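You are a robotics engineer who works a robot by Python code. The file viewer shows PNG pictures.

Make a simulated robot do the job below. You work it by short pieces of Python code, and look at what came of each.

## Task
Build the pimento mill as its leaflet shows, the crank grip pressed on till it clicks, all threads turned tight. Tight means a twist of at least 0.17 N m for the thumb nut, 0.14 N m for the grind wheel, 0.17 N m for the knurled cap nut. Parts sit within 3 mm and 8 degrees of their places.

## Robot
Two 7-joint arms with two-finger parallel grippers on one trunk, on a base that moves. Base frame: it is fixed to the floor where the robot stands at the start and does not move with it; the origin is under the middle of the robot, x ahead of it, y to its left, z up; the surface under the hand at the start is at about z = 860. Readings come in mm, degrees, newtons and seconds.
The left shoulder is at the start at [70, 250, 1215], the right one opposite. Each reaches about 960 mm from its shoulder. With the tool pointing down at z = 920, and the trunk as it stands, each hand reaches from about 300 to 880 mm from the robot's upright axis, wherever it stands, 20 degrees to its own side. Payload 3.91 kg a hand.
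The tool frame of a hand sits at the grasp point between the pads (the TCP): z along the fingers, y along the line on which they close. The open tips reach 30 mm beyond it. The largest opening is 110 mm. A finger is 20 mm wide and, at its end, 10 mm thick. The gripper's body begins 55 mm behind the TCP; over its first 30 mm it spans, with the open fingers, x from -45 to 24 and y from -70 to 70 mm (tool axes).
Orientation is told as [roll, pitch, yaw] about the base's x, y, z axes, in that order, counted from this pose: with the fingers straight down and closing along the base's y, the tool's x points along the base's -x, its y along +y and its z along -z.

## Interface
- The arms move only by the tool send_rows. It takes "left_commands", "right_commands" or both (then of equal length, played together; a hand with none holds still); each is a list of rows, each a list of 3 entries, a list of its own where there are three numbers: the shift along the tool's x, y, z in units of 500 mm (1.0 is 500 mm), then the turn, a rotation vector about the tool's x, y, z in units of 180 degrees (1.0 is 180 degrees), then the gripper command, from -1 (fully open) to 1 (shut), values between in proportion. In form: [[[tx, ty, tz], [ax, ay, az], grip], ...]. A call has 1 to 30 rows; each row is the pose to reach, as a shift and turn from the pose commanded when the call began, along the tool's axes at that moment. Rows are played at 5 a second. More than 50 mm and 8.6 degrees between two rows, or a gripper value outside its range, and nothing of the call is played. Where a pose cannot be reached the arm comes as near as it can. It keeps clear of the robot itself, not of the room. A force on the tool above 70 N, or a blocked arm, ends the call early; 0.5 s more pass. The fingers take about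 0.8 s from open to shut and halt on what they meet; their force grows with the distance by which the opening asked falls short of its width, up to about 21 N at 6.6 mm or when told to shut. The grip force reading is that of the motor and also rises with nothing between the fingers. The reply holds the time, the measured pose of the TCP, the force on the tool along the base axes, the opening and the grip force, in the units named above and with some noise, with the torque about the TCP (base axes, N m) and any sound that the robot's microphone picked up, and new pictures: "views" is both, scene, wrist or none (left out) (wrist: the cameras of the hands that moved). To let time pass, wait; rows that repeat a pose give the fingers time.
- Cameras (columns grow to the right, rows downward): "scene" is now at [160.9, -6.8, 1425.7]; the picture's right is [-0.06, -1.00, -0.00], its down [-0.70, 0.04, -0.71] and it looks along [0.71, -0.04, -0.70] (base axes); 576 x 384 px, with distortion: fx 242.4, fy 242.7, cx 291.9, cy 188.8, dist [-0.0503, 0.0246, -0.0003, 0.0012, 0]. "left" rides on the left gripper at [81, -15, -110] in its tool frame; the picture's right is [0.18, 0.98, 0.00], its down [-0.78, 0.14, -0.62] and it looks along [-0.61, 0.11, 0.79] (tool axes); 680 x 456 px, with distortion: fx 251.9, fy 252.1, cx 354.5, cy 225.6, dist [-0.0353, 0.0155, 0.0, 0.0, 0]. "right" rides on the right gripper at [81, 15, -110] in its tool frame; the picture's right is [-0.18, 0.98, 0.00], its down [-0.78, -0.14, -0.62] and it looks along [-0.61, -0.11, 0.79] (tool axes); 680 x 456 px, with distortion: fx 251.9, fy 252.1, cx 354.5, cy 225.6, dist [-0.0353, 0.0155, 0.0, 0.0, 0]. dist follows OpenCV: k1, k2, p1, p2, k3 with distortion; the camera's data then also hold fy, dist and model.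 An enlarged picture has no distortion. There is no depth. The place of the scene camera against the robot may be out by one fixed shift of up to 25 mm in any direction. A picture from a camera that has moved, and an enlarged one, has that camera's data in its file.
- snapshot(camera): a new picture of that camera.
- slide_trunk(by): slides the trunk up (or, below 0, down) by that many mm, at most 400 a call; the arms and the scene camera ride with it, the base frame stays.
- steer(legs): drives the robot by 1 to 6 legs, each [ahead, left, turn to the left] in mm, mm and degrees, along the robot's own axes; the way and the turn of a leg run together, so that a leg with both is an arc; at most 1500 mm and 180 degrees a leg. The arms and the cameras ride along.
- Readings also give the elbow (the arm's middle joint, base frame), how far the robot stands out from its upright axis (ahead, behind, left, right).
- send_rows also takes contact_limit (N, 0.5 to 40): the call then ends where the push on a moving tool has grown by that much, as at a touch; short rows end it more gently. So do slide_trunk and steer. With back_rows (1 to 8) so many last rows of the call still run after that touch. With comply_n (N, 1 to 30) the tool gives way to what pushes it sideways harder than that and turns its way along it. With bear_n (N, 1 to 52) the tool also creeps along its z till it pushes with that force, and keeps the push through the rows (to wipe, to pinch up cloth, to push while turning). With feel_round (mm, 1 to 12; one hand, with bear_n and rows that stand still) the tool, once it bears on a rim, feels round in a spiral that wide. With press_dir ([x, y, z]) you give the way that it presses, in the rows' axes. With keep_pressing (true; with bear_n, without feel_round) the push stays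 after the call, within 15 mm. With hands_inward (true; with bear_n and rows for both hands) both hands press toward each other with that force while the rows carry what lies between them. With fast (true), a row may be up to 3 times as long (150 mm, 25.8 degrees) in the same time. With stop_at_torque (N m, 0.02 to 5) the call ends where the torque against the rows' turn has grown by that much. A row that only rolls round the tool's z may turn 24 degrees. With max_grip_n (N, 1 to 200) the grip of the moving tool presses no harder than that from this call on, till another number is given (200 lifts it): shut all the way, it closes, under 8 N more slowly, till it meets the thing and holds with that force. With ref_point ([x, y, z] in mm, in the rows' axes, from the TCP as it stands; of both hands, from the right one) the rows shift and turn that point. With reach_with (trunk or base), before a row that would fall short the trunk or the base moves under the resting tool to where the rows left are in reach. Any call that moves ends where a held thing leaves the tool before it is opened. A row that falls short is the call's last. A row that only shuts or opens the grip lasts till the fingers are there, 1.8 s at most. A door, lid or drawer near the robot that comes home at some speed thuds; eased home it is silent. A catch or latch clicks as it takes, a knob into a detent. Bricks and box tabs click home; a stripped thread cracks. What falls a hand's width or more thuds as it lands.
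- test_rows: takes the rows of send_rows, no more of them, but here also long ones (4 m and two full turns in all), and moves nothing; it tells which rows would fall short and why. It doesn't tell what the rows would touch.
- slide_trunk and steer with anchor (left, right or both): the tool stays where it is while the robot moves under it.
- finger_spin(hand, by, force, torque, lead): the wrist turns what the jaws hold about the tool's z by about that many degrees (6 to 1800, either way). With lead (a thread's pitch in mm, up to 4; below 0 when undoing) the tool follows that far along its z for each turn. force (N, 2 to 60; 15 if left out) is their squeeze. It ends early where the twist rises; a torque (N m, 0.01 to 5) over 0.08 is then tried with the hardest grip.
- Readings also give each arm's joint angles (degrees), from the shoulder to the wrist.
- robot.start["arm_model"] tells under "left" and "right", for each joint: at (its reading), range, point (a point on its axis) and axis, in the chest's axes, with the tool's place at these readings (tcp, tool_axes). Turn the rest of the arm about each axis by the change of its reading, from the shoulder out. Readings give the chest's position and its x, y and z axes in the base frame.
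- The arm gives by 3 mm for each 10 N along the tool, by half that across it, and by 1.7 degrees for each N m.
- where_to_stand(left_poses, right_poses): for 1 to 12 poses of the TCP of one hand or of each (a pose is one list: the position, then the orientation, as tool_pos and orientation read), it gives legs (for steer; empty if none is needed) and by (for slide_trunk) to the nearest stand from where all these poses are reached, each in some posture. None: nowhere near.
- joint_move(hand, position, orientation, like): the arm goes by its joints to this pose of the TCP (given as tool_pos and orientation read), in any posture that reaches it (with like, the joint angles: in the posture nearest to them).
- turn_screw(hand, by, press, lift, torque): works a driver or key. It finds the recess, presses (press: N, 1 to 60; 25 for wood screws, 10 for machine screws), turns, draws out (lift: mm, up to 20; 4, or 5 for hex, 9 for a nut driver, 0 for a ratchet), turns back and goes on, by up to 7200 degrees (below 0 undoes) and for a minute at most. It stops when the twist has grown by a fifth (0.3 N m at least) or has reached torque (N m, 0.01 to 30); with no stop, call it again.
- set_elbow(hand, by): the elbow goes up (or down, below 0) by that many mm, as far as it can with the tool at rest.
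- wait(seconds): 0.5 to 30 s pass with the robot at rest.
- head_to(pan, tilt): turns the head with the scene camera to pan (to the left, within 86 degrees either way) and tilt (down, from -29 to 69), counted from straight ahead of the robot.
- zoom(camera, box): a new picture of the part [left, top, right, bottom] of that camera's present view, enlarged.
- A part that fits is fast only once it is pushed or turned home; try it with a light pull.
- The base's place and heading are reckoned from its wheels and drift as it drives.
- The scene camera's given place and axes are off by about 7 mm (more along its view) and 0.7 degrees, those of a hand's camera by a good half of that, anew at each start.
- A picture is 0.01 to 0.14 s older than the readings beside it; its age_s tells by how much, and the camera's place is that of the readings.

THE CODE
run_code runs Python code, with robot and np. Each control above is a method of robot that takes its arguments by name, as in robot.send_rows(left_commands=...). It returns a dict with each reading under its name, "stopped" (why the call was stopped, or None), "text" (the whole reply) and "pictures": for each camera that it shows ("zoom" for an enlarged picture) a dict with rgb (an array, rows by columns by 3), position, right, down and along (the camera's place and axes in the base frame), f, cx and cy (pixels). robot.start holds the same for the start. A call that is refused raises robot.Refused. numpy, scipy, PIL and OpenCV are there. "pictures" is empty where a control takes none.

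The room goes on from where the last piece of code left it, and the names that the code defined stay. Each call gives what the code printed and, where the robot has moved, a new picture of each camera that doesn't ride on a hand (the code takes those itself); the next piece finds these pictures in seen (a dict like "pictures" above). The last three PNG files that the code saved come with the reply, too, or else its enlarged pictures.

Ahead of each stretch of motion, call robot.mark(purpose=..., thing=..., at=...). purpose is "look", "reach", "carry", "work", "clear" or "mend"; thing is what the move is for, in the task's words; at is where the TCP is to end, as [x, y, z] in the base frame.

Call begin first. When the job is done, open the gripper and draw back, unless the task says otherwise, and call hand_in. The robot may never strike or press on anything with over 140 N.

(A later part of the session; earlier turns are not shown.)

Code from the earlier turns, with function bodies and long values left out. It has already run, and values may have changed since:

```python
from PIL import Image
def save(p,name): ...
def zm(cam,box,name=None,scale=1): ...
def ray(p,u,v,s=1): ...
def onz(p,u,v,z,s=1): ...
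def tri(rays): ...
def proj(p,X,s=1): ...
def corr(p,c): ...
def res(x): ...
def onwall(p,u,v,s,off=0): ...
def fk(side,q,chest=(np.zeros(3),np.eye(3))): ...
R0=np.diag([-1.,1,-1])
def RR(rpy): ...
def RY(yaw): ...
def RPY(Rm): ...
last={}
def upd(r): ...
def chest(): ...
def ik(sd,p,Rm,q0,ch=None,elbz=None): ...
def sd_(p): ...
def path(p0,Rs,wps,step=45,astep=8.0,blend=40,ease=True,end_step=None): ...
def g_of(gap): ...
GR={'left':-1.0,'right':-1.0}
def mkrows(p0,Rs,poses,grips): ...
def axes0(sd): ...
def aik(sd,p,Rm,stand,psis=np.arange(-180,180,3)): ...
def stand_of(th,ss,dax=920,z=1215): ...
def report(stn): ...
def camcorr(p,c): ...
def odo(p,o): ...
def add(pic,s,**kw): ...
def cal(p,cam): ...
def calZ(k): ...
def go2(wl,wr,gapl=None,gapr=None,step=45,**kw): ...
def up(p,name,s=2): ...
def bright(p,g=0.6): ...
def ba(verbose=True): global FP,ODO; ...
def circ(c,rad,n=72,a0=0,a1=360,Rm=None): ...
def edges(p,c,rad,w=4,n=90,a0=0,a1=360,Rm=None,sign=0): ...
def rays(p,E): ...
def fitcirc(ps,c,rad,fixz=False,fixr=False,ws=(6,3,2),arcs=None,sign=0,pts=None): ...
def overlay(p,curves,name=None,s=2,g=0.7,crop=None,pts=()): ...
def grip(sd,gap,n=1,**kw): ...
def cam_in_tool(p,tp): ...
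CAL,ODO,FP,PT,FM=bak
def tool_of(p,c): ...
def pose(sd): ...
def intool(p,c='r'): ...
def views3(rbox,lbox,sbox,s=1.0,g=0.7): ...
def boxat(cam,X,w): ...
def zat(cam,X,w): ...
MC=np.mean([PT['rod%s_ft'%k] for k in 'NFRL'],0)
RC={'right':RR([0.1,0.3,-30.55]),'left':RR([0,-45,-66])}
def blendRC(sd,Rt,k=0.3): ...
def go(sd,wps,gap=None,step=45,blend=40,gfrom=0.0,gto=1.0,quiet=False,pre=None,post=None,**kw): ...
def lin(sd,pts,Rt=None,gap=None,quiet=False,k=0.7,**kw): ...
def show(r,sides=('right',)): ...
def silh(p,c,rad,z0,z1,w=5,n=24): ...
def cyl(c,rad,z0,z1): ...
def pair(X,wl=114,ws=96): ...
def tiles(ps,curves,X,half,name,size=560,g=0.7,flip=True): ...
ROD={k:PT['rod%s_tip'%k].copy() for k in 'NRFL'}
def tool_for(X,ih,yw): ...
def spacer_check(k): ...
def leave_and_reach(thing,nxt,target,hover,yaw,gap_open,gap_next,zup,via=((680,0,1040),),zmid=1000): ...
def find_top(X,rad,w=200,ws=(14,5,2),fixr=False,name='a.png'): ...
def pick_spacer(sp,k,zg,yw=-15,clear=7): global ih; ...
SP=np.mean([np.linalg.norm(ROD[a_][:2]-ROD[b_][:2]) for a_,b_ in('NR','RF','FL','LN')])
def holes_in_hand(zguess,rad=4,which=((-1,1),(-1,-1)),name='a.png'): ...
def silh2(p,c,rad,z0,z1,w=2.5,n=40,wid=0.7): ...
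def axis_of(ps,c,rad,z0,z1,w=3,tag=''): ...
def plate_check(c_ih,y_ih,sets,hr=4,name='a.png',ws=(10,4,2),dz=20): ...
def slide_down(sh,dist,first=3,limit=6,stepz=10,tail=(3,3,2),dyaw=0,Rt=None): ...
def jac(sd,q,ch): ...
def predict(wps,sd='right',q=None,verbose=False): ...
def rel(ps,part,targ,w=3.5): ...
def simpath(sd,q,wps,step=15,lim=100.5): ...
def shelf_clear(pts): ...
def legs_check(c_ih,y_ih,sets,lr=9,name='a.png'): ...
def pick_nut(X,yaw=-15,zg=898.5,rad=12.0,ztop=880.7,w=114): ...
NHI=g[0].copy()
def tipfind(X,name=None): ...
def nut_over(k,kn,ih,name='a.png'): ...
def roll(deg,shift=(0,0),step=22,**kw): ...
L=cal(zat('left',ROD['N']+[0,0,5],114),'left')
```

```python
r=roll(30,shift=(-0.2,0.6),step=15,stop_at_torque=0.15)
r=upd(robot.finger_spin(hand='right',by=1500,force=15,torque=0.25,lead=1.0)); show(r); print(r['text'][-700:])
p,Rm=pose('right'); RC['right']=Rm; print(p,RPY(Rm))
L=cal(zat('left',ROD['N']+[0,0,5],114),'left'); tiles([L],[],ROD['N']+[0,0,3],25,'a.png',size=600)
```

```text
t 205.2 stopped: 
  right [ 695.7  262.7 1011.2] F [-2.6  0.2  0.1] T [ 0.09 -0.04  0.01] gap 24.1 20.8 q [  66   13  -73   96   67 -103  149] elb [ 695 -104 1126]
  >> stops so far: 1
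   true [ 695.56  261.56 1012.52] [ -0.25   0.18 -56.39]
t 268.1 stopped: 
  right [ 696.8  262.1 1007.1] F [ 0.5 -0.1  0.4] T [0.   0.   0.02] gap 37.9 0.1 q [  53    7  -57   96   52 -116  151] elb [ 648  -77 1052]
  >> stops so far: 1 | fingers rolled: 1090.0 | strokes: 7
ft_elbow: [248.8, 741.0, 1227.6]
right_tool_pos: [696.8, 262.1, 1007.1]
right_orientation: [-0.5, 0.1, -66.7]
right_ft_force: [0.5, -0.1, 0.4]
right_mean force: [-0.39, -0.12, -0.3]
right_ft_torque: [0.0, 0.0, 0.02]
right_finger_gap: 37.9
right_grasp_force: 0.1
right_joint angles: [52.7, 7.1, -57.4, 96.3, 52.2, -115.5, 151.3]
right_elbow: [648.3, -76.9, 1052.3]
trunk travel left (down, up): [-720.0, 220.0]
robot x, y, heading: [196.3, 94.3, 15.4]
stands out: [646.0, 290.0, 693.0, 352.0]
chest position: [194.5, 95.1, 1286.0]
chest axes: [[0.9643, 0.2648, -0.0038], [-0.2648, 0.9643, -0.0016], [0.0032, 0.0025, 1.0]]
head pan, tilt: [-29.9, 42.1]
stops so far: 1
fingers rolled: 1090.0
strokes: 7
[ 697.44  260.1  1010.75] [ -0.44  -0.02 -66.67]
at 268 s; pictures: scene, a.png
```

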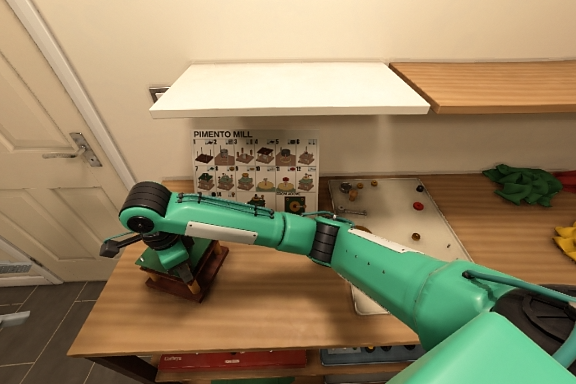

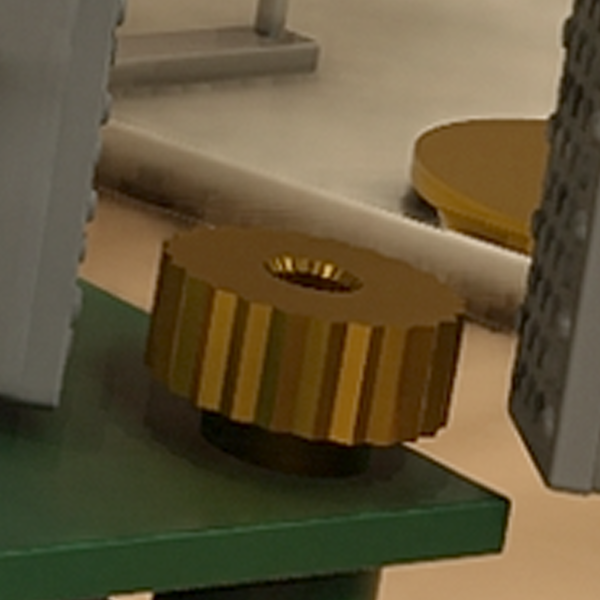

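```python
r=upd(robot.finger_spin(hand='right',by=540,force=15,torque=0.25,lead=1.0)); show(r); print(r['stopped'])
p,Rm=pose('right'); RC['right']=Rm; print(p,RPY(Rm))
L=cal(zat('left',ROD['N']+[0,0,5],114),'left'); tiles([L],[],ROD['N']+[0,0,3],25,'a.png',size=600)
```

```text
t 305.0 stopped: 
  right [ 696.5  262.2 1010.3] F [-0.2 -0.2  0.4] T [0.02 0.01 0.03] gap 38.2 0.0 q [  53    7  -57   96   53 -115  151] elb [ 647  -77 1052]
  >> stops so far: 1 | fingers rolled: 540.0 | strokes: 4
None
[ 696.3   261.1  1012.59] [ -0.88   0.47 -66.45]
at 305 s; pictures: scene, a.png
```

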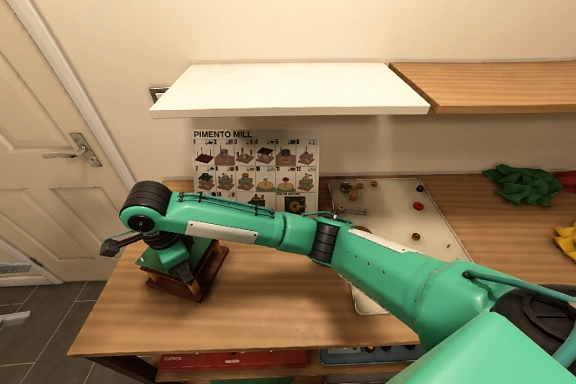

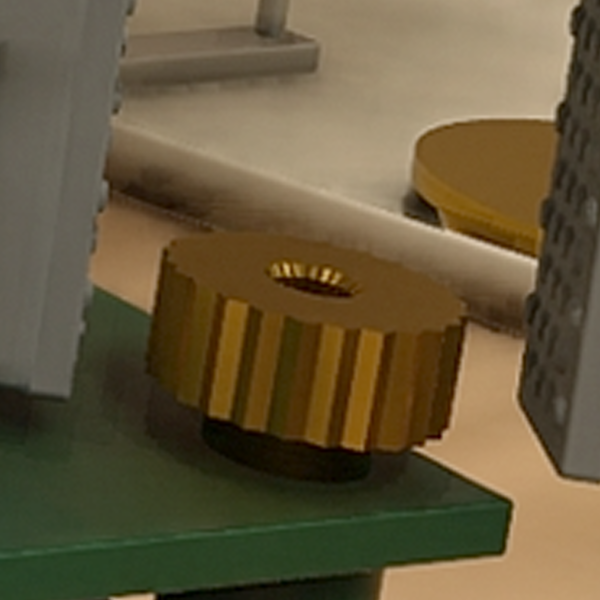

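```python
def nut_in_cam(ztop,rad=12.15,c0=(0,0),name='b.png'):
    tp,tR=pose('right'); p=cal(zm('right',[300,120,420,230]),'right')
    f=fitcirc([p],[tp[0]+c0[0],tp[1]+c0[1],ztop],rad,fixz=True,ws=(20,8,4,3)); overlay(p,[circ(*f[:2])],name,s=1.2); return f
f=nut_in_cam(993); tp,tR=pose('right'); print(f,tp)
GR['right']=g_of(38)
c=f[0]
r=go('right',[((c[0],c[1],1011),RY(20))],post=(None,4))
g0=zm('right',[300,130,420,230])
r=roll(40,step=4,stop_at_torque=0.25)
g1=zm('right',[300,130,420,230]); Image.fromarray(np.hstack([bright(g0),bright(g1)])).save('a.png')
```

```text
(array([696.01, 261.62, 993.  ]), np.float64(12.133104037805953), 0.185, 90) [ 696.3   261.1  1012.59]
t 309.0 stopped: 
  right [ 695.3  261.4 1007.6] F [-2.6 -2.4  0.4] T [0.08 0.12 0.05] gap 23.5 21.0 q [ 70  14 -79  97  71 -97  75] elb [ 702 -113 1159]
  >> stops so far: 1
   rows 17 true [ 694.98  261.   1009.13] [-0.03 -0.37 20.21] err [-1.03 -0.62 -1.87]
t 310.1 stopped: stopped in row 3 (right hand): the torque grew by the amount asked; the commanded pose is now the measured one
  right [ 695.7  261.6 1007.5] F [ 0.6 -2.3  0.8] T [ 0.06 -0.03 -0.07] gap 23.5 21.0 q [ 70  14 -79  97  71 -98  81] elb [ 705 -105 1154]
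  >> stops so far: 1
   true [ 695.83  262.66 1009.75] [-0.32 -0.19 13.81]
at 310 s; pictures: scene, b.png, a.png
```

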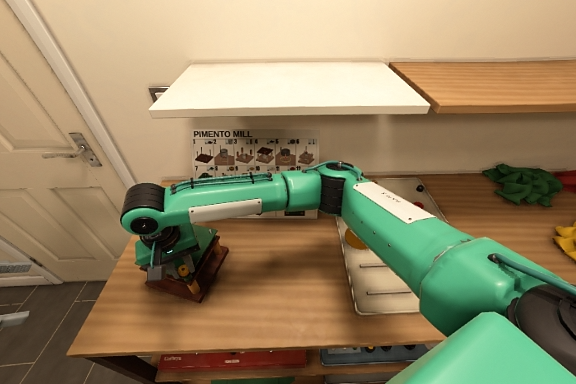

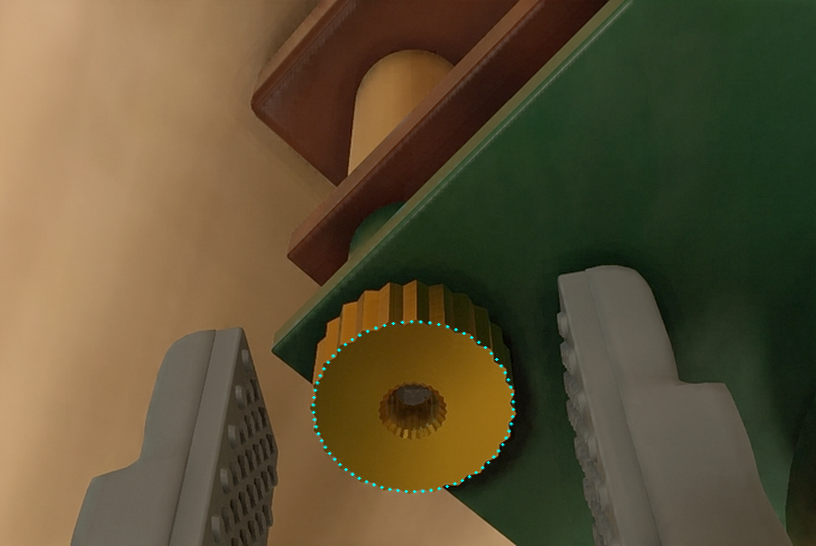

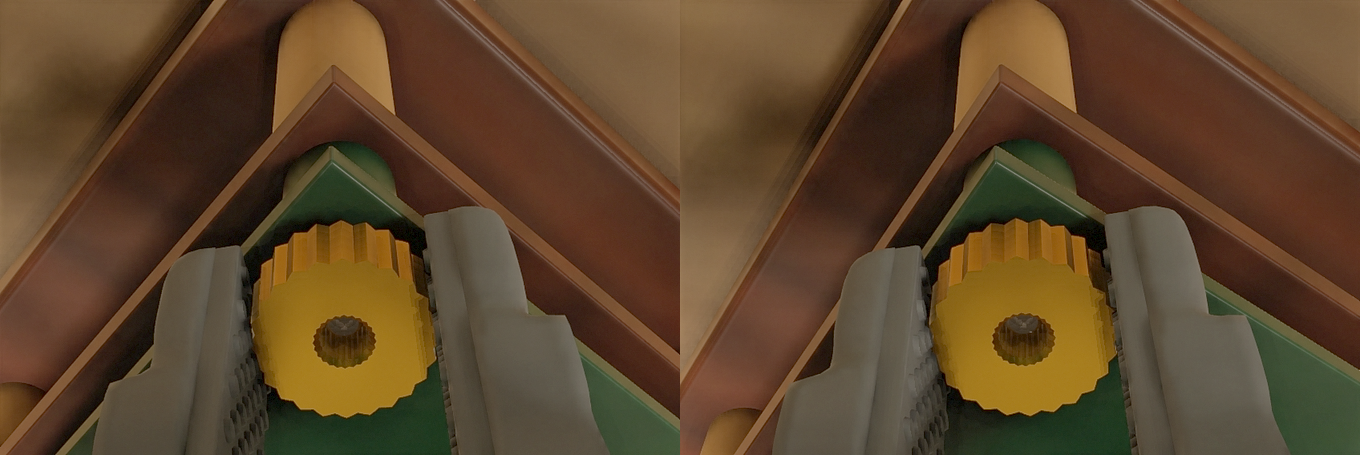

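```python
def nut_angle(p,ztop,rad=12.1,n=24,c=None):
    """phase of the knurl in the base frame, degrees"""
    tp,_=tool_of(p,'r'); q=cal(p,'right'); f=fitcirc([q],[tp[0],tp[1],ztop] if c is None else c,rad,fixz=True,ws=(20,8,4,3))
    Eg=edges(q,f[0],f[1],w=5,n=360); D=rays(q,Eg); X=q['position']+D*((ztop-q['position'][2])/D[:,2])[:,None]-f[0]
    a=np.arctan2(X[:,1],X[:,0]); rr=np.clip(np.linalg.norm(X[:,:2],axis=1)-f[1],-.6,.6); z=(rr*np.exp(1j*n*a)).mean()
    return np.degrees(np.angle(z))/n,abs(z)
print(nut_angle(g0,993),nut_angle(g1,993))
for i in range(4):
    r=upd(robot.send_rows(right_commands=[[[0,0,0],[0,0,2/180],1.0]]*2)); p=zm('right',[300,130,420,230])
    print(r['right_ft_torque'],r['right_ft_force'],r['right_finger_gap'],RPY(tool_of(p,'r')[1])[2],nut_angle(p,993),[l for l in r['text'].split('\n') if 'heard' in l])
    if r['right_ft_torque'][2]>0.24: break
RC['right']=pose('right')[1]
```

```text
(np.float64(-2.813564308449502), np.float64(0.1160726421730307)) (np.float64(-6.128739653376241), np.float64(0.11375303723954294))
[0.03, 0.02, 0.23] [-0.4, -2.1, -0.9] 23.7 12.727514371554149 (np.float64(-6.488018707267165), np.float64(0.1110648610175919)) []
[0.04, -0.01, 0.21] [3.0, 0.7, -1.1] 23.7 10.44888211813894 (np.float64(-7.403261836548038), np.float64(0.1113370534021827)) []
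[-0.03, -0.05, 0.16] [0.4, -2.1, -0.3] 24.1 8.444983746670228 (np.float64(7.3630366559207365), np.float64(0.12467403229326508)) []
[-0.05, 0.03, 0.18] [-0.3, -1.9, 0.0] 24.2 6.805425740490629 (np.float64(7.470267423397204), np.float64(0.12348321615843554)) []
at 312 s; pictures: scene, 651_zoom.png, 653_zoom.png, 655_zoom.png
```

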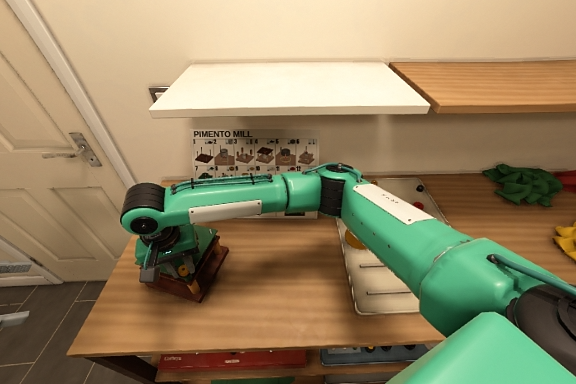

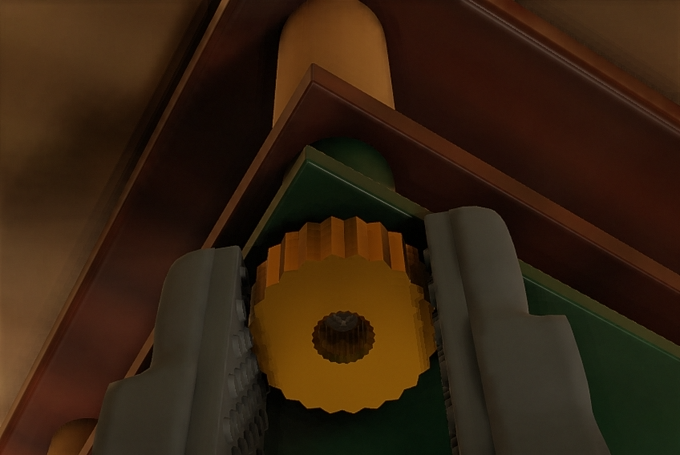

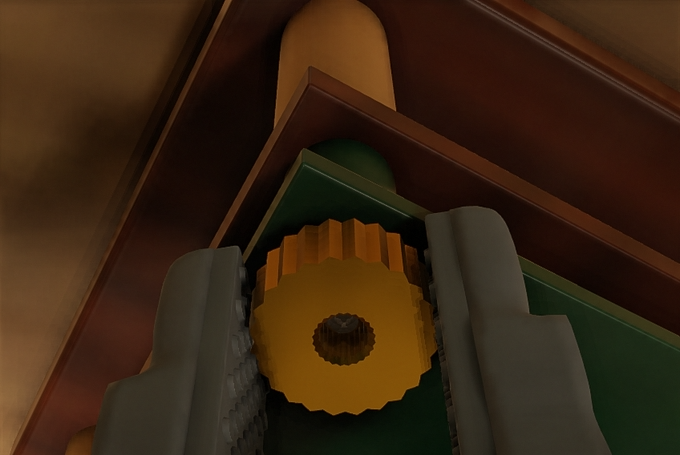

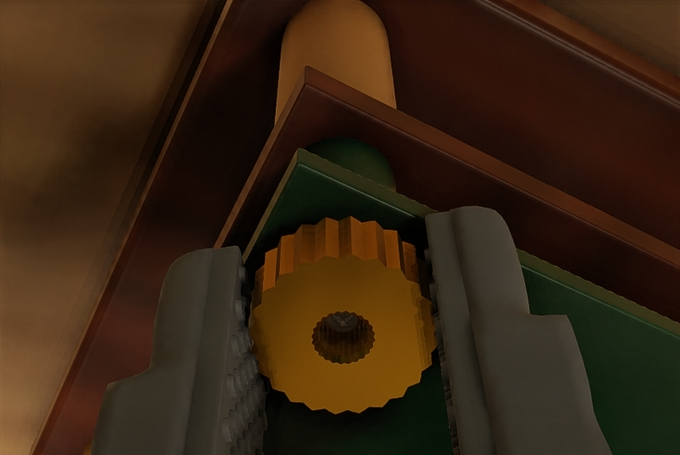

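```python
r=roll(35,step=7); p=zm('right',[300,130,420,230]); print(nut_angle(p,993))
ps=pair(MC+[0,0,95],170,120); tiles(ps,[np.vstack([cyl(ROD[k],3,978,987) for k in 'RFL'])],MC+[0,0,95],120,'b.png',size=700)
```

```text
t 313.6 stopped: 
  right [ 695.7  262.6 1008.1] F [-0.6 -1.6  1.7] T [-0.01  0.02  0.14] gap 24.0 21.2 q [  66   13  -74   96   67 -102  122] elb [ 693 -104 1131]
  >> stops so far: 1
   true [ 696.3   259.86 1010.24] [ -0.39  -0.31 -28.92]
(np.float64(6.341789013023892), np.float64(0.10971291870168387))
at 314 s; pictures: scene, b.png
```

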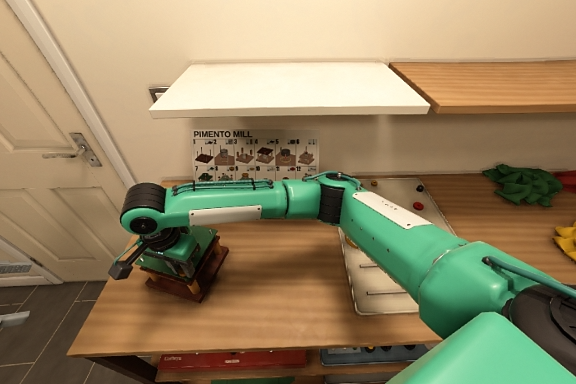

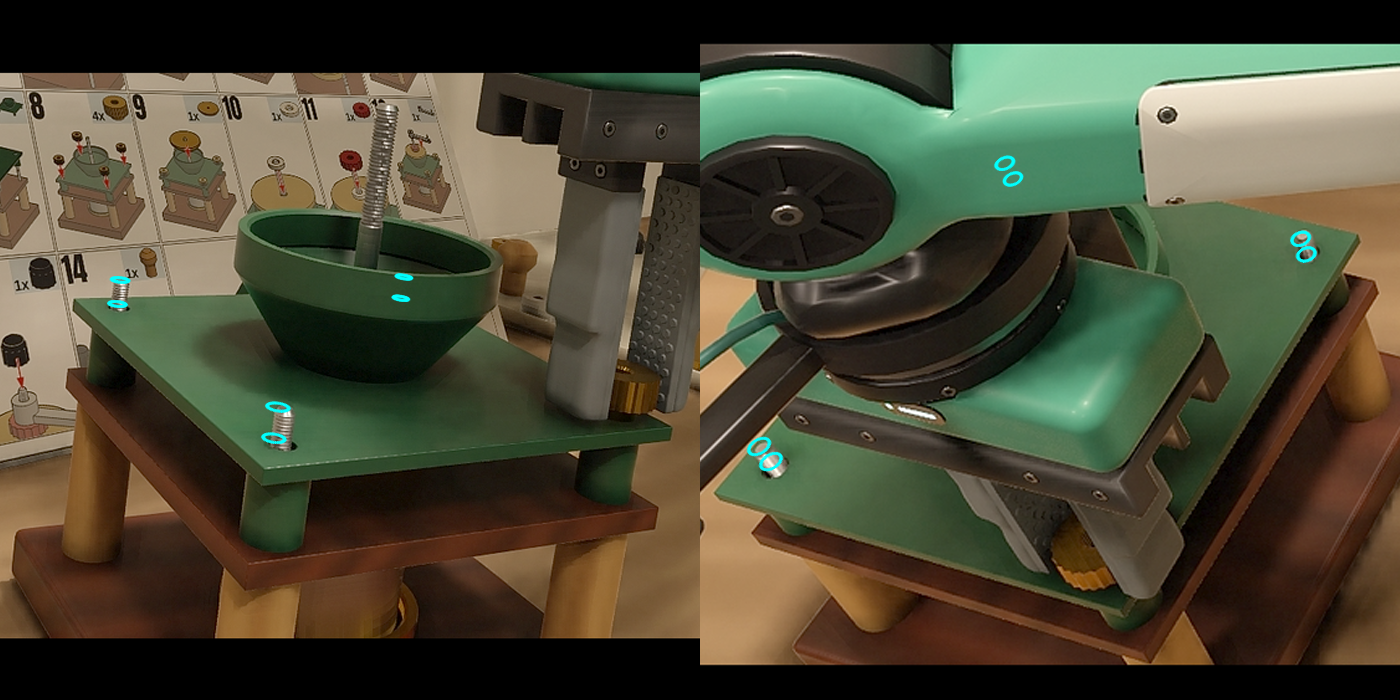

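```python
def safe_go(w,mincl=15,**kw):
    _,cl=predict(w); assert cl>mincl,cl
    return go('right',w,**kw)
tp,_=pose('right'); NB=PT['nutB']+[0.3,-0.3,0]
robot.mark(purpose='clear',thing='thumb nut',at=[tp[0],tp[1],1035]); grip('right',40)
robot.mark(purpose='reach',thing='thumb nut',at=[NB[0],NB[1],899])
r=safe_go([((tp[0],tp[1],1038),None),((660,100,1030),None),((670,-250,975),None),((NB[0],NB[1],955),RY(-15)),((NB[0],NB[1],925),None)],blend=25)
f,g,r=pick_nut(NB)
NHI=g[0].copy(); k='F'; yw=150
tgt=ROD[k]+[0,0,33+24]; p0,_=pose('right')
w=[((p0[0],p0[1],960),None),((660,-130,1010),RY(40)),((760,90,1035),RY(100)),((850,200,1044),RY(135)),(tgt,RY(yw))]
predict(w)
for x in simpath('right',last['right_joint angles'],w)[-14::2]: print(np.round(x[1][0]),np.round(sd_(x[1][2][3])),round(shelf_clear(x[1][2])),np.round(x[0]))
```

```text
t 314.1 stopped: 
  right [ 696.8  261.7 1007.2] F [ 0.9 -0.3 -0.3] T [0.03 0.01 0.01] gap 40.2 0.1 q [  66   13  -74   97   67 -102  122] elb [ 693 -105 1133]
  >> stops so far: 1
end q [ 50.  97. -82. 104.  87. -58.  38.] elbow [ 410. -520. 1310.] min shelf clearance 75 at [ 679.  185. 1034.] elbow there [ 703. -179. 1162.] min elbow z 1154
t 318.9 stopped: 
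  right [ 709.3 -413.   916. ] F [0.1 0.2 0. ] T [ 0.   -0.01  0.02] gap 40.2 0.1 q [ 47  97 -80 104  87 -57  39] elb [ 413 -525 1309]
  >> stops so far: 1
   rows 19 true [ 711.02 -412.71  919.64] [  0.29  -0.08 -15.05] err [ 3.45  1.57 -5.36]
nut (array([ 708.64, -413.12,  880.7 ]), np.float64(12.174017813448954), 0.19, 88)
t 321.1 stopped: 
  right [ 707.5 -412.4  896.1] F [0.3 0.4 0.4] T [-0.02 -0.03  0.04] gap 23.9 20.8 q [ 45  95 -81 103  86 -54  39] elb [ 423 -520 1300]
  >> stops so far: 1
   rows 8 true [ 707.47 -414.11  898.46] [  0.3    0.04 -15.1 ] err [-1.18 -0.99 -0.04]
in hand (array([  0.53,  -0.06, -17.8 ]), np.float64(12.206873005860558), 0.18, 87) z by pose -17.764502987537526
end q [ 80.   3. -79.  56.  76. -93. -83.] elbow [ 705.  -27. 1220.] min shelf clearance 6 at [ 855.  233. 1044.] elbow there [ 716. -110. 1207.] min elbow z 1176
[ 806.  146. 1040.] [ -51.  364. 1189.] 25 [ 73.  29. -75.  93.  76. -97. -41.]
[ 821.  165. 1041.] [ -29.  364. 1193.] 17 [ 75.  26. -76.  88.  76. -97. -48.]
[ 836.  184. 1043.] [  -6.  365. 1198.] 10 [ 76.  22. -77.  83.  76. -96. -56.]
[ 847.  206. 1044.] [  20.  368. 1203.] 7 [ 77.  19. -77.  78.  76. -95. -63.]
[ 855.  233. 1044.] [  48.  374. 1207.] 6 [ 78.  15. -78.  72.  76. -95. -69.]
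[ 859.  262. 1044.] [  79.  383. 1212.] 7 [ 79.  10. -78.  66.  76. -94. -74.]
[ 863.  292. 1044.] [ 110.  396. 1217.] 10 [ 79.   5. -79.  60.  76. -93. -80.]
at 321 s; pictures: scene, a.png
```

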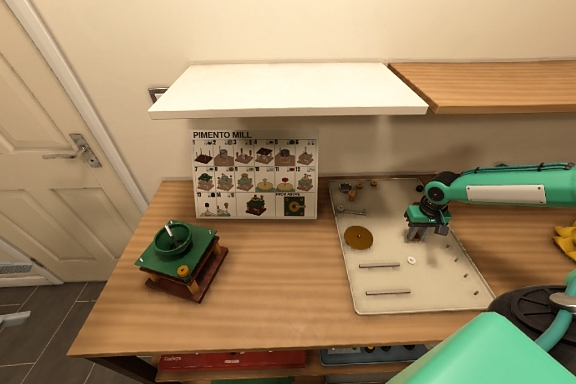

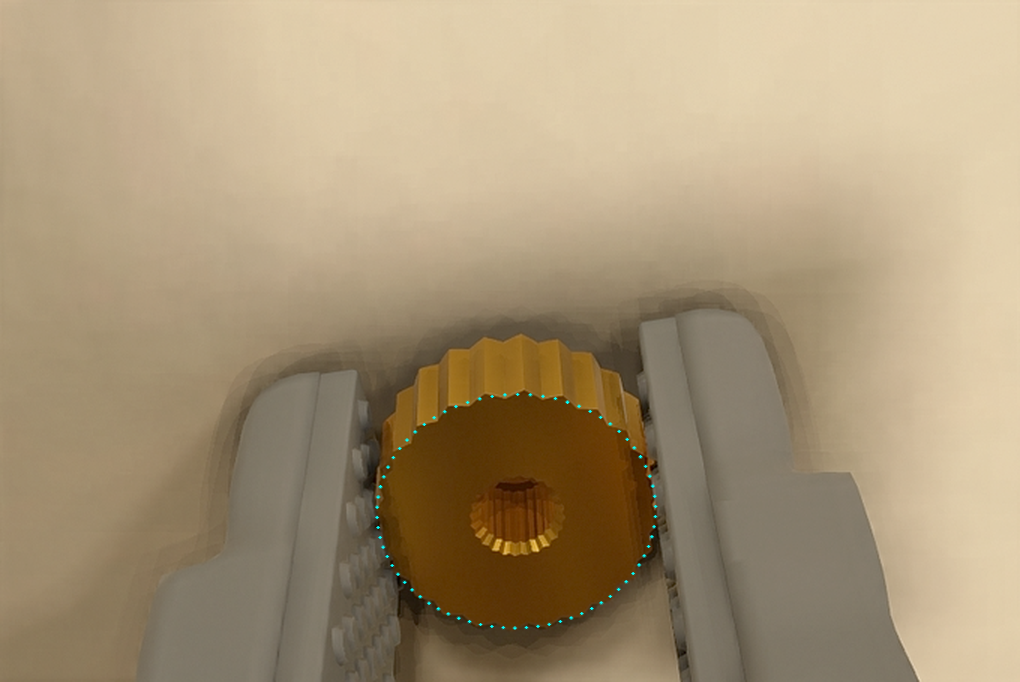

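```python
def fw(yaw): return np.array([np.cos(np.radians(yaw)),np.sin(np.radians(yaw)),0])
tgt=ROD[k]+[0,0,33+15]+6*fw(yw)
w=[((p0[0],p0[1],955),None),((660,-130,1000),RY(40)),((760,90,1026),RY(100)),((866,205,1031),RY(135)),(tgt,RY(yw))]
robot.mark(purpose='carry',thing='thumb nut',at=[ROD[k][0],ROD[k][1],1014])
r=safe_go(w,mincl=12,step=36,blend=30)
dv=nut_over('F','R',NHI)
```

```text
end q [ 79.   3. -80.  57.  76. -92. -82.] elbow [ 704.  -26. 1215.] min shelf clearance 15 at [ 864.  235. 1032.] elbow there [ 715. -104. 1204.] min elbow z 1173
t 324.6 stopped: stopped in row 16 (right hand): the held thing left the tool; the commanded pose is now the measured one
  right [ 702.8  -29.4 1012.4] F [-0.8  0.3 -0.2] T [ 0.03 -0.01  0.  ] gap 0.0 15.9 q [ 61  57 -70 124  75 -94  12] elb [ 612 -390 1179]
  >> heard: thud | stops so far: 1
   rows 27 true [ 703.98  -30.23 1014.71] [ 0.05 -0.3  67.26] err [-156.24 -339.56  -20.33]
tips None None
Traceback (most recent call last):
  File "code98", line 7, in <module>
    dv=nut_over('F','R',NHI)
  File "code89", line 14, in nut_over
    o=p['position']; s=SP/np.linalg.norm(f[0]-f2[0]); T=o+(f[0]-o)*s
                                         ~^^^
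TypeError: 'NoneType' object is not subscriptable
at 325 s; pictures: scene, 689_zoom.png, 691_zoom.png
```

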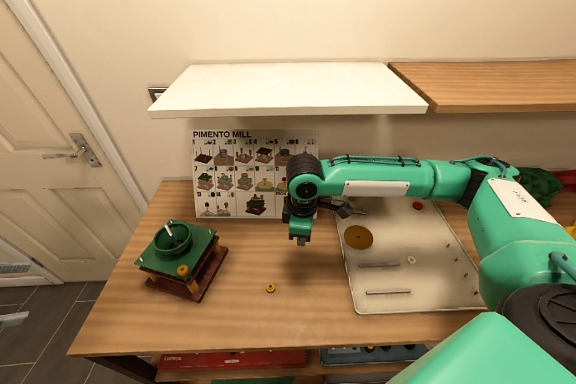

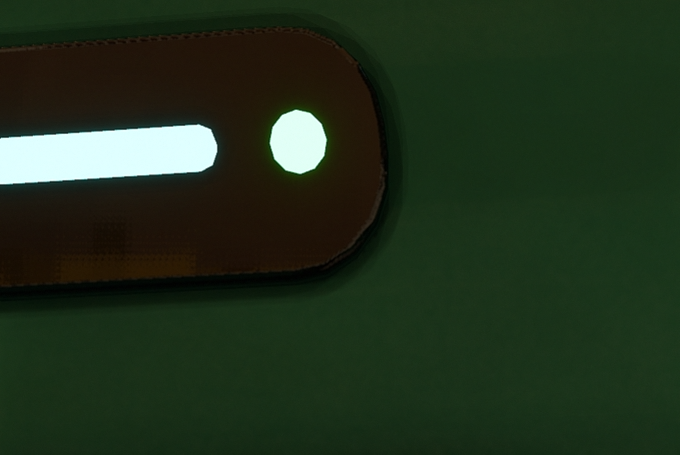

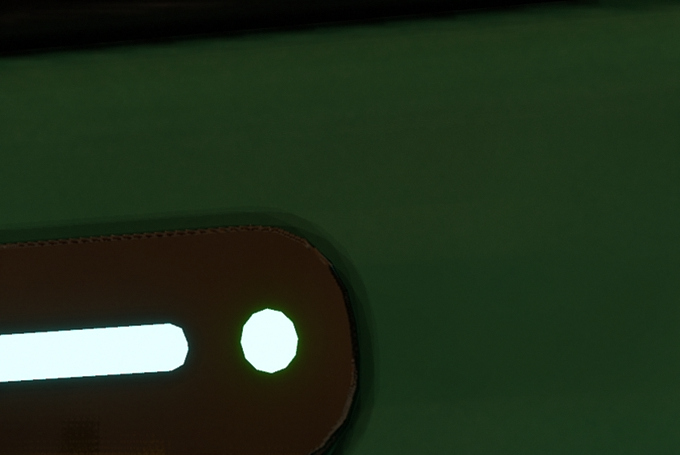

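```python
Sx=cal(seen['scene'],'scene'); X=onz(Sx,270.5,288,872); print(X,sd_(X))
A=cal(zat('right',X,114),'right'); B=cal(zat('scene',X,96),'scene'); Cc=cal(zat('left',X,114),'left')
tiles([A,B,Cc],[],X,25,'a.png',size=520)
up(robot.snapshot(camera='right')['pictures']['right'],'b.png',1.5)
```

```text
[659.2   65.64 872.  ] [207.01 468.07 872.  ]
at 325 s; pictures: a.png, b.png
```

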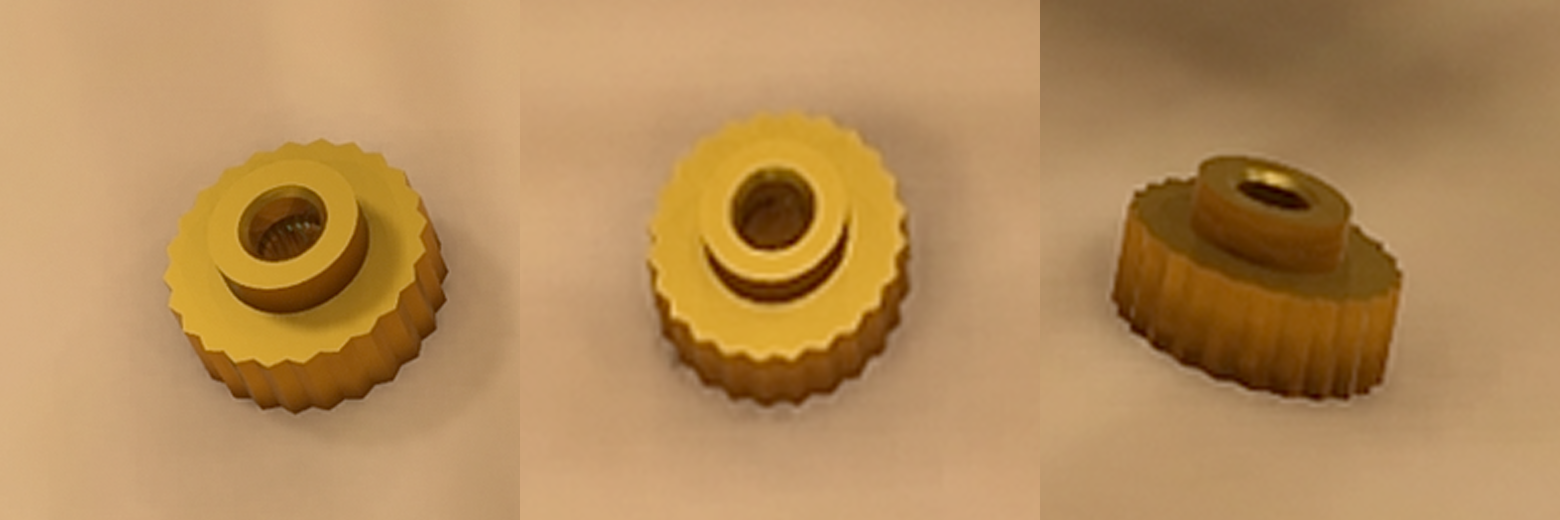

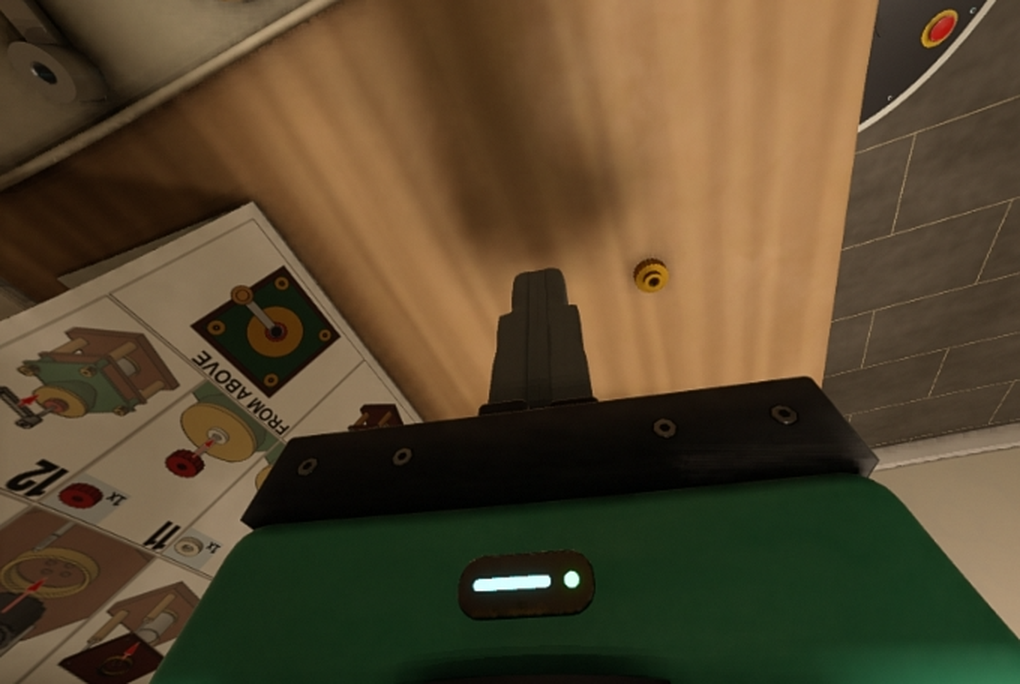

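```python
c,e=tri([ray(A,*(proj(A,X)[0]+(np.array([260,260])-[283,222])*(A['f']/((X-A['position'])@A['along']))*50/520)),ray(B,*(proj(B,X)[0]+(np.array([254,209])-260)*(B['f']/((X-B['position'])@B['along']))*50/520)),ray(Cc,*(proj(Cc,X)[0]+(np.array([260,260])-[234,190])*(Cc['f']/((X-Cc['position'])@Cc['along']))*50/520))]); print(c,e)
f=fitcirc([A,B,Cc],c-[0,0,5.2],12.1,ws=(5,3,3)); print(f)
ZT=862.0; YF=-12.5
def tcp_for(Pn,phi,xn,zn): Rm=RR([0,phi,YF]); return np.array(Pn)-Rm@[xn,0,zn],Rm
Pn=np.array([c[0],c[1],ZT+5])
h1=tcp_for(Pn+[0,0,22],55,-6.9,27.8)
w=[((700,20,975),RR([0,25,25])),h1]
GR['right']=1.0
q_,cl=predict(w); predict([tcp_for(Pn+[0,0,12],ph,-6.9,27.8) for ph in(55,30,0,-35)],q=q_)
robot.mark(purpose='mend',thing='thumb nut, lying upside down',at=[float(v) for v in tcp_for(Pn,55,-6.9,27.8)[0]])
r=go('right',w,gap=40,gto=0.5)
A=cal(zat('right',Pn,114),'right'); B=cal(zat('scene',Pn,96),'scene'); Cc=cal(zat('left',Pn,114),'left')
tiles([A,B,Cc],[circ(Pn+[0,0,5],12.1),circ(Pn+[0,0,10.3],7)],Pn+[0,0,10],35,'a.png',size=520)
```

```text
[662.38  65.09 877.27] [0.33, 0.66, 0.5]
(array([662.54,  64.62, 872.52]), np.float64(12.099053153886706), 0.266, 258)
end q [ 58.  38. -81.  85. 119. -94.  70.] elbow [ 653. -283. 1114.] min shelf clearance 60 at [700.  18. 976.] elbow there [ 670. -304. 1184.] min elbow z 1114
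end q [  67.   31. -110.  126.   28. -100.  130.] elbow [ 684. -234. 1144.] min shelf clearance 87 at [656.  66. 906.] elbow there [ 663. -300. 1156.] min elbow z 1112
t 328.6 stopped: 
  right [682.6  61.7 906. ] F [ 0.7  1.  -0.5] T [-0.02 -0.03  0.03] gap 40.3 0.0 q [ 54  38 -77  86 116 -95  71] elb [ 645 -285 1103]
  >> stops so far: 1
   rows 15 true [681.32  61.52 908.96] [  0.06  54.89 -12.33] err [ 0.58  0.51 -1.64]
at 329 s; pictures: scene, a.png
```

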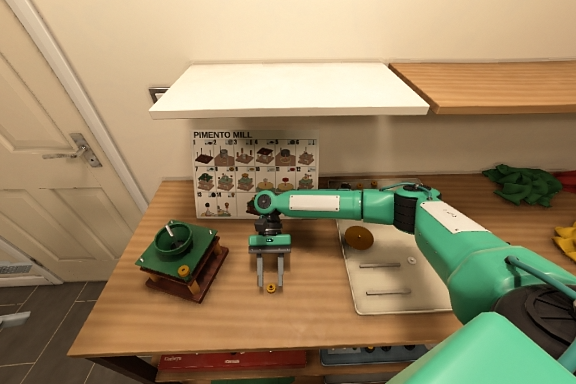

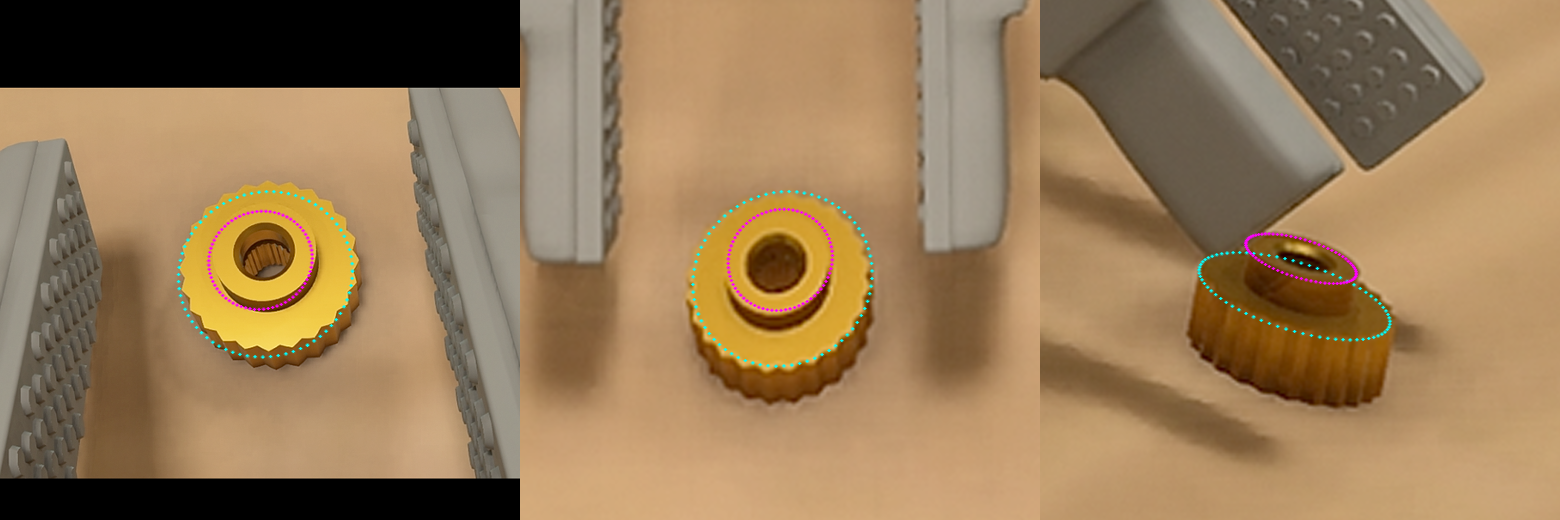

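```python
f=fitcirc([A],Pn+[0,0,5.3],12.15,fixz=True,ws=(12,5,3)); print(f)
Pn=f[0]-[0,0,5.3]; t1,R1=tcp_for(Pn,55,-6.9,27.8); tp,_=pose('right')
r=lin('right',[(t1[0],t1[1],z) for z in(tp[2]-6,t1[2]+7,t1[2]+3,t1[2]+0.5,t1[2]-1.5,t1[2]-3)],contact_limit=2.5,back_rows=None) if False else lin('right',[(t1[0],t1[1],z) for z in(tp[2]-6,t1[2]+7,t1[2]+3,t1[2]+0.5,t1[2]-1.5,t1[2]-3)],contact_limit=2.5)
print(t1)
r=grip('right',None)
A=cal(zat('right',Pn,114),'right'); B=cal(zat('scene',Pn,96),'scene'); Cc=cal(zat('left',Pn,114),'left')
tiles([A,B,Cc],[],Pn+[0,0,5],30,'a.png',size=520)
```

```text
(array([661.49,  65.94, 872.3 ]), np.float64(12.14282255296747), 0.198, 90)
t 330.6 stopped: stopped in row 6 (right hand): the force on the tool changed by as much as was asked; the commanded pose now l
  right [678.5  63.1 886. ] F [ 0.8  0.6 -0.2] T [-0.02  0.   -0.01] gap 40.3 0.1 q [ 53  37 -78  84 114 -95  70] elb [ 643 -279 1092]
  >> stops so far: 1
   true [679.5   62.27 887.47] [ -0.01  54.88 -12.43]
[679.86  61.87 888.6 ]
t 331.1 stopped: 
  right [678.9  61.5 885.5] F [ 0.  -1.2  2.8] T [-0.02  0.03  0.02] gap 23.9 21.3 q [ 53  37 -78  83 114 -95  70] elb [ 643 -279 1092]
  >> stops so far: 1
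at 331 s; pictures: scene, a.png
```

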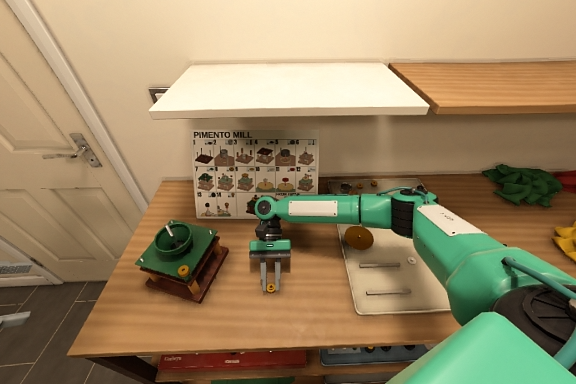

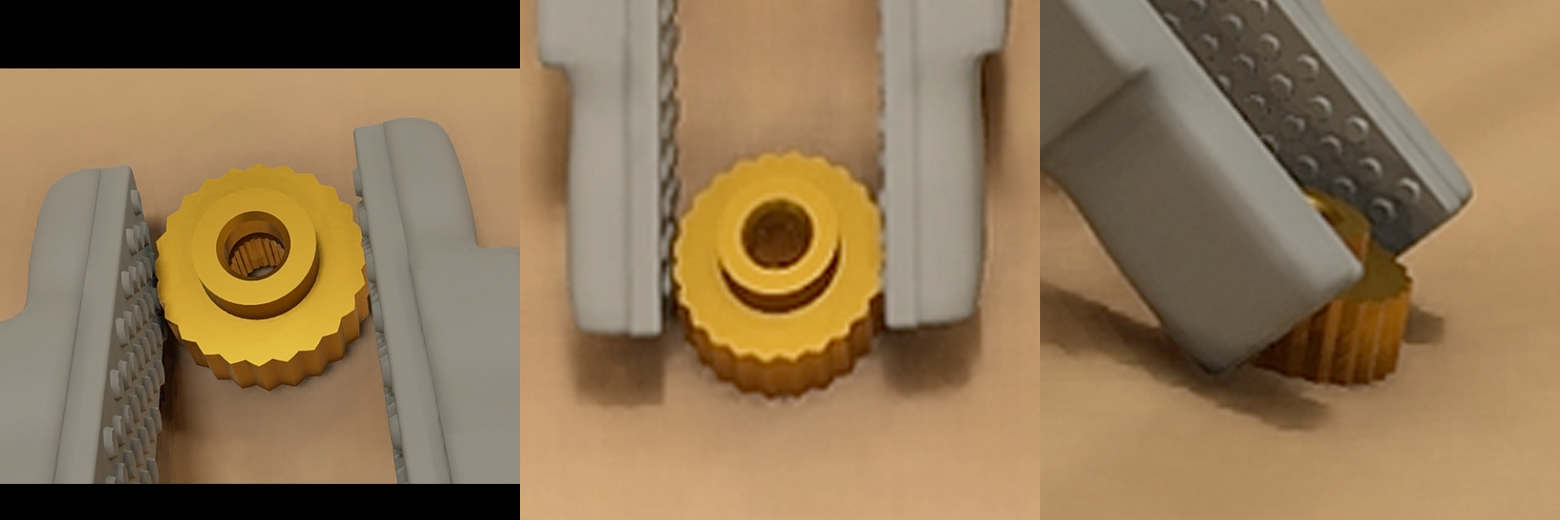

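```python
def swing(phi0,phi1,xn,zn,z_end,lift=10,n=12,gap=None,dx=0):
    tp,tR=pose('right'); Rs=RC['right']; P_=tp+RR([0,phi0,YF])@[xn,0,zn]; ps=[]
    us=np.r_[0.0,(np.arange(n)+0.6)/(n-0.2)]; us=np.minimum(np.r_[us,1.0],1)
    for i,u in enumerate(us):
        z=P_[2]+(z_end-P_[2])*u+lift*(0.6 if i==0 else min(1,3*(1-u)+0.0) if u<1 else 0)
        ps.append(tcp_for(np.array([P_[0],P_[1],z])+dx*u*fw(YF),phi0+(phi1-phi0)*u,xn,zn))
    g=GR['right'] if gap is None else g_of(gap)
    rows=mkrows(tp,Rs,ps,[g]*len(ps)); t=robot.test_rows(right_commands=rows)['text']; assert 'every row' in t,t
    r=upd(robot.send_rows(right_commands=rows)); GR['right']=g; RC['right']=ps[-1][1]; show(r); p,Rm=pose('right'); print('   true',p,RPY(Rm),'pt',p+Rm@[xn,0,zn]); return r
r=swing(55,-35,-5.9,27.1,ZT+12.1+7,lift=6)
if not r['stopped']:
    tp,_=pose('right')
    r=lin('right',[tp-[0,0,z] for z in(3,5.5,7.5,9,10.5)],contact_limit=2.5)
Pn=np.array([Pn[0],Pn[1],ZT+12])
A=cal(zat('right',Pn,114),'right'); B=cal(zat('scene',Pn,96),'scene'); Cc=cal(zat('left',Pn,114),'left')
tiles([A,B,Cc],[],Pn,30,'a.png',size=520)
```

```text
t 334.4 stopped: 
  right [641.7  70.3 898. ] F [ 0.3 -0.1 -0.5] T [-0.03  0.02  0.  ] gap 23.9 20.7 q [  60   33 -102  126   23 -104  124] elb [ 664 -252 1109]
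  >> stops so far: 1
   true [642.04  69.26 898.38] [ -0.03 -35.01 -12.74] pt [661.91  64.75 879.57]
t 335.7 stopped: stopped in row 4 (right hand): the force on the tool changed by as much as was asked; the commanded pose now l
  right [641.6  70.5 891.7] F [-0.6  0.5 -0.2] T [ 0.   -0.01 -0.01] gap 23.9 20.7 q [  59   33 -103  126   23 -103  124] elb [ 665 -250 1108]
  >> stops so far: 1
   true [641.45  70.02 893.17] [ -0.13 -34.86 -12.64]
at 336 s; pictures: scene, a.png
```

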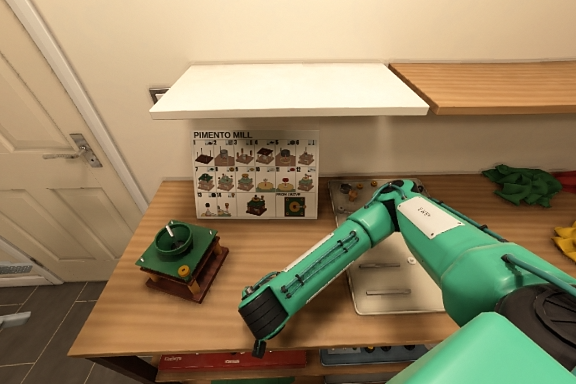

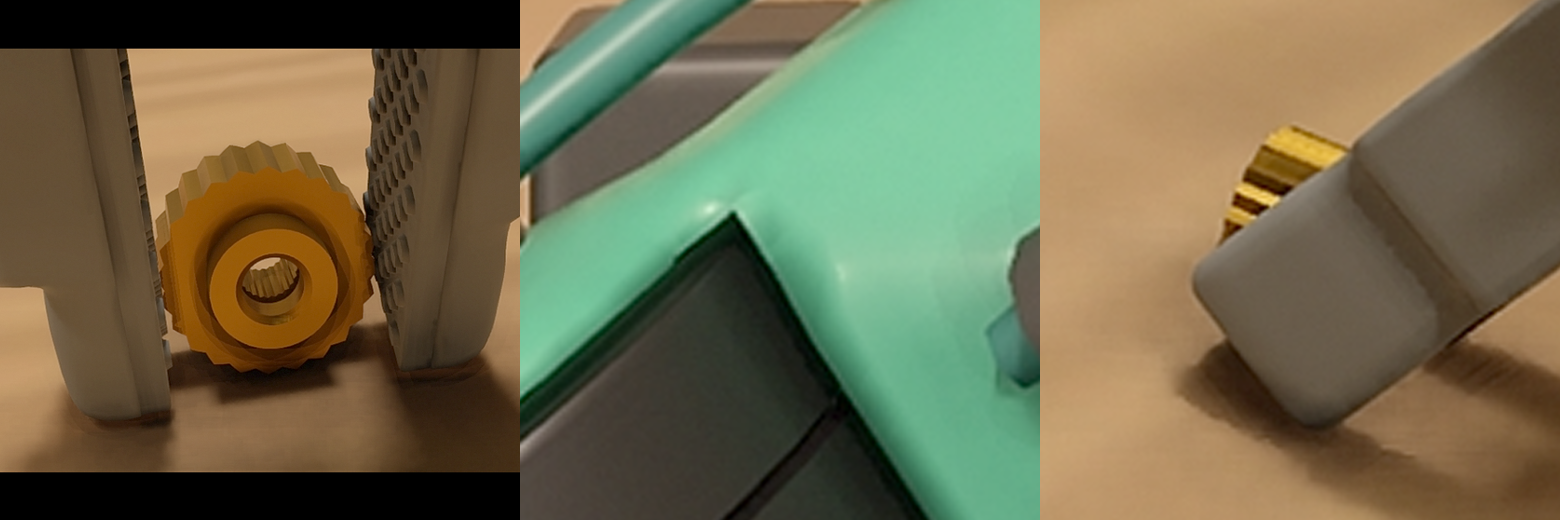

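```python
p=robot.snapshot(camera='right')['pictures']['right']; Image.fromarray(p['rgb']).save('a.png')
zm('right',[290,110,430,230],'b.png')
p=zat('scene',np.array([661.5,65,880]),96); Image.fromarray(p['rgb']).save('c.png')
print(pose('right'))
```

```text
(array([641.45,  70.02, 893.17]), array([[-0.8 ,  0.22,  0.56],
       [ 0.18,  0.98, -0.13],
       [-0.57, -0.  , -0.82]]))
at 336 s; pictures: a.png, b.png, c.png
```

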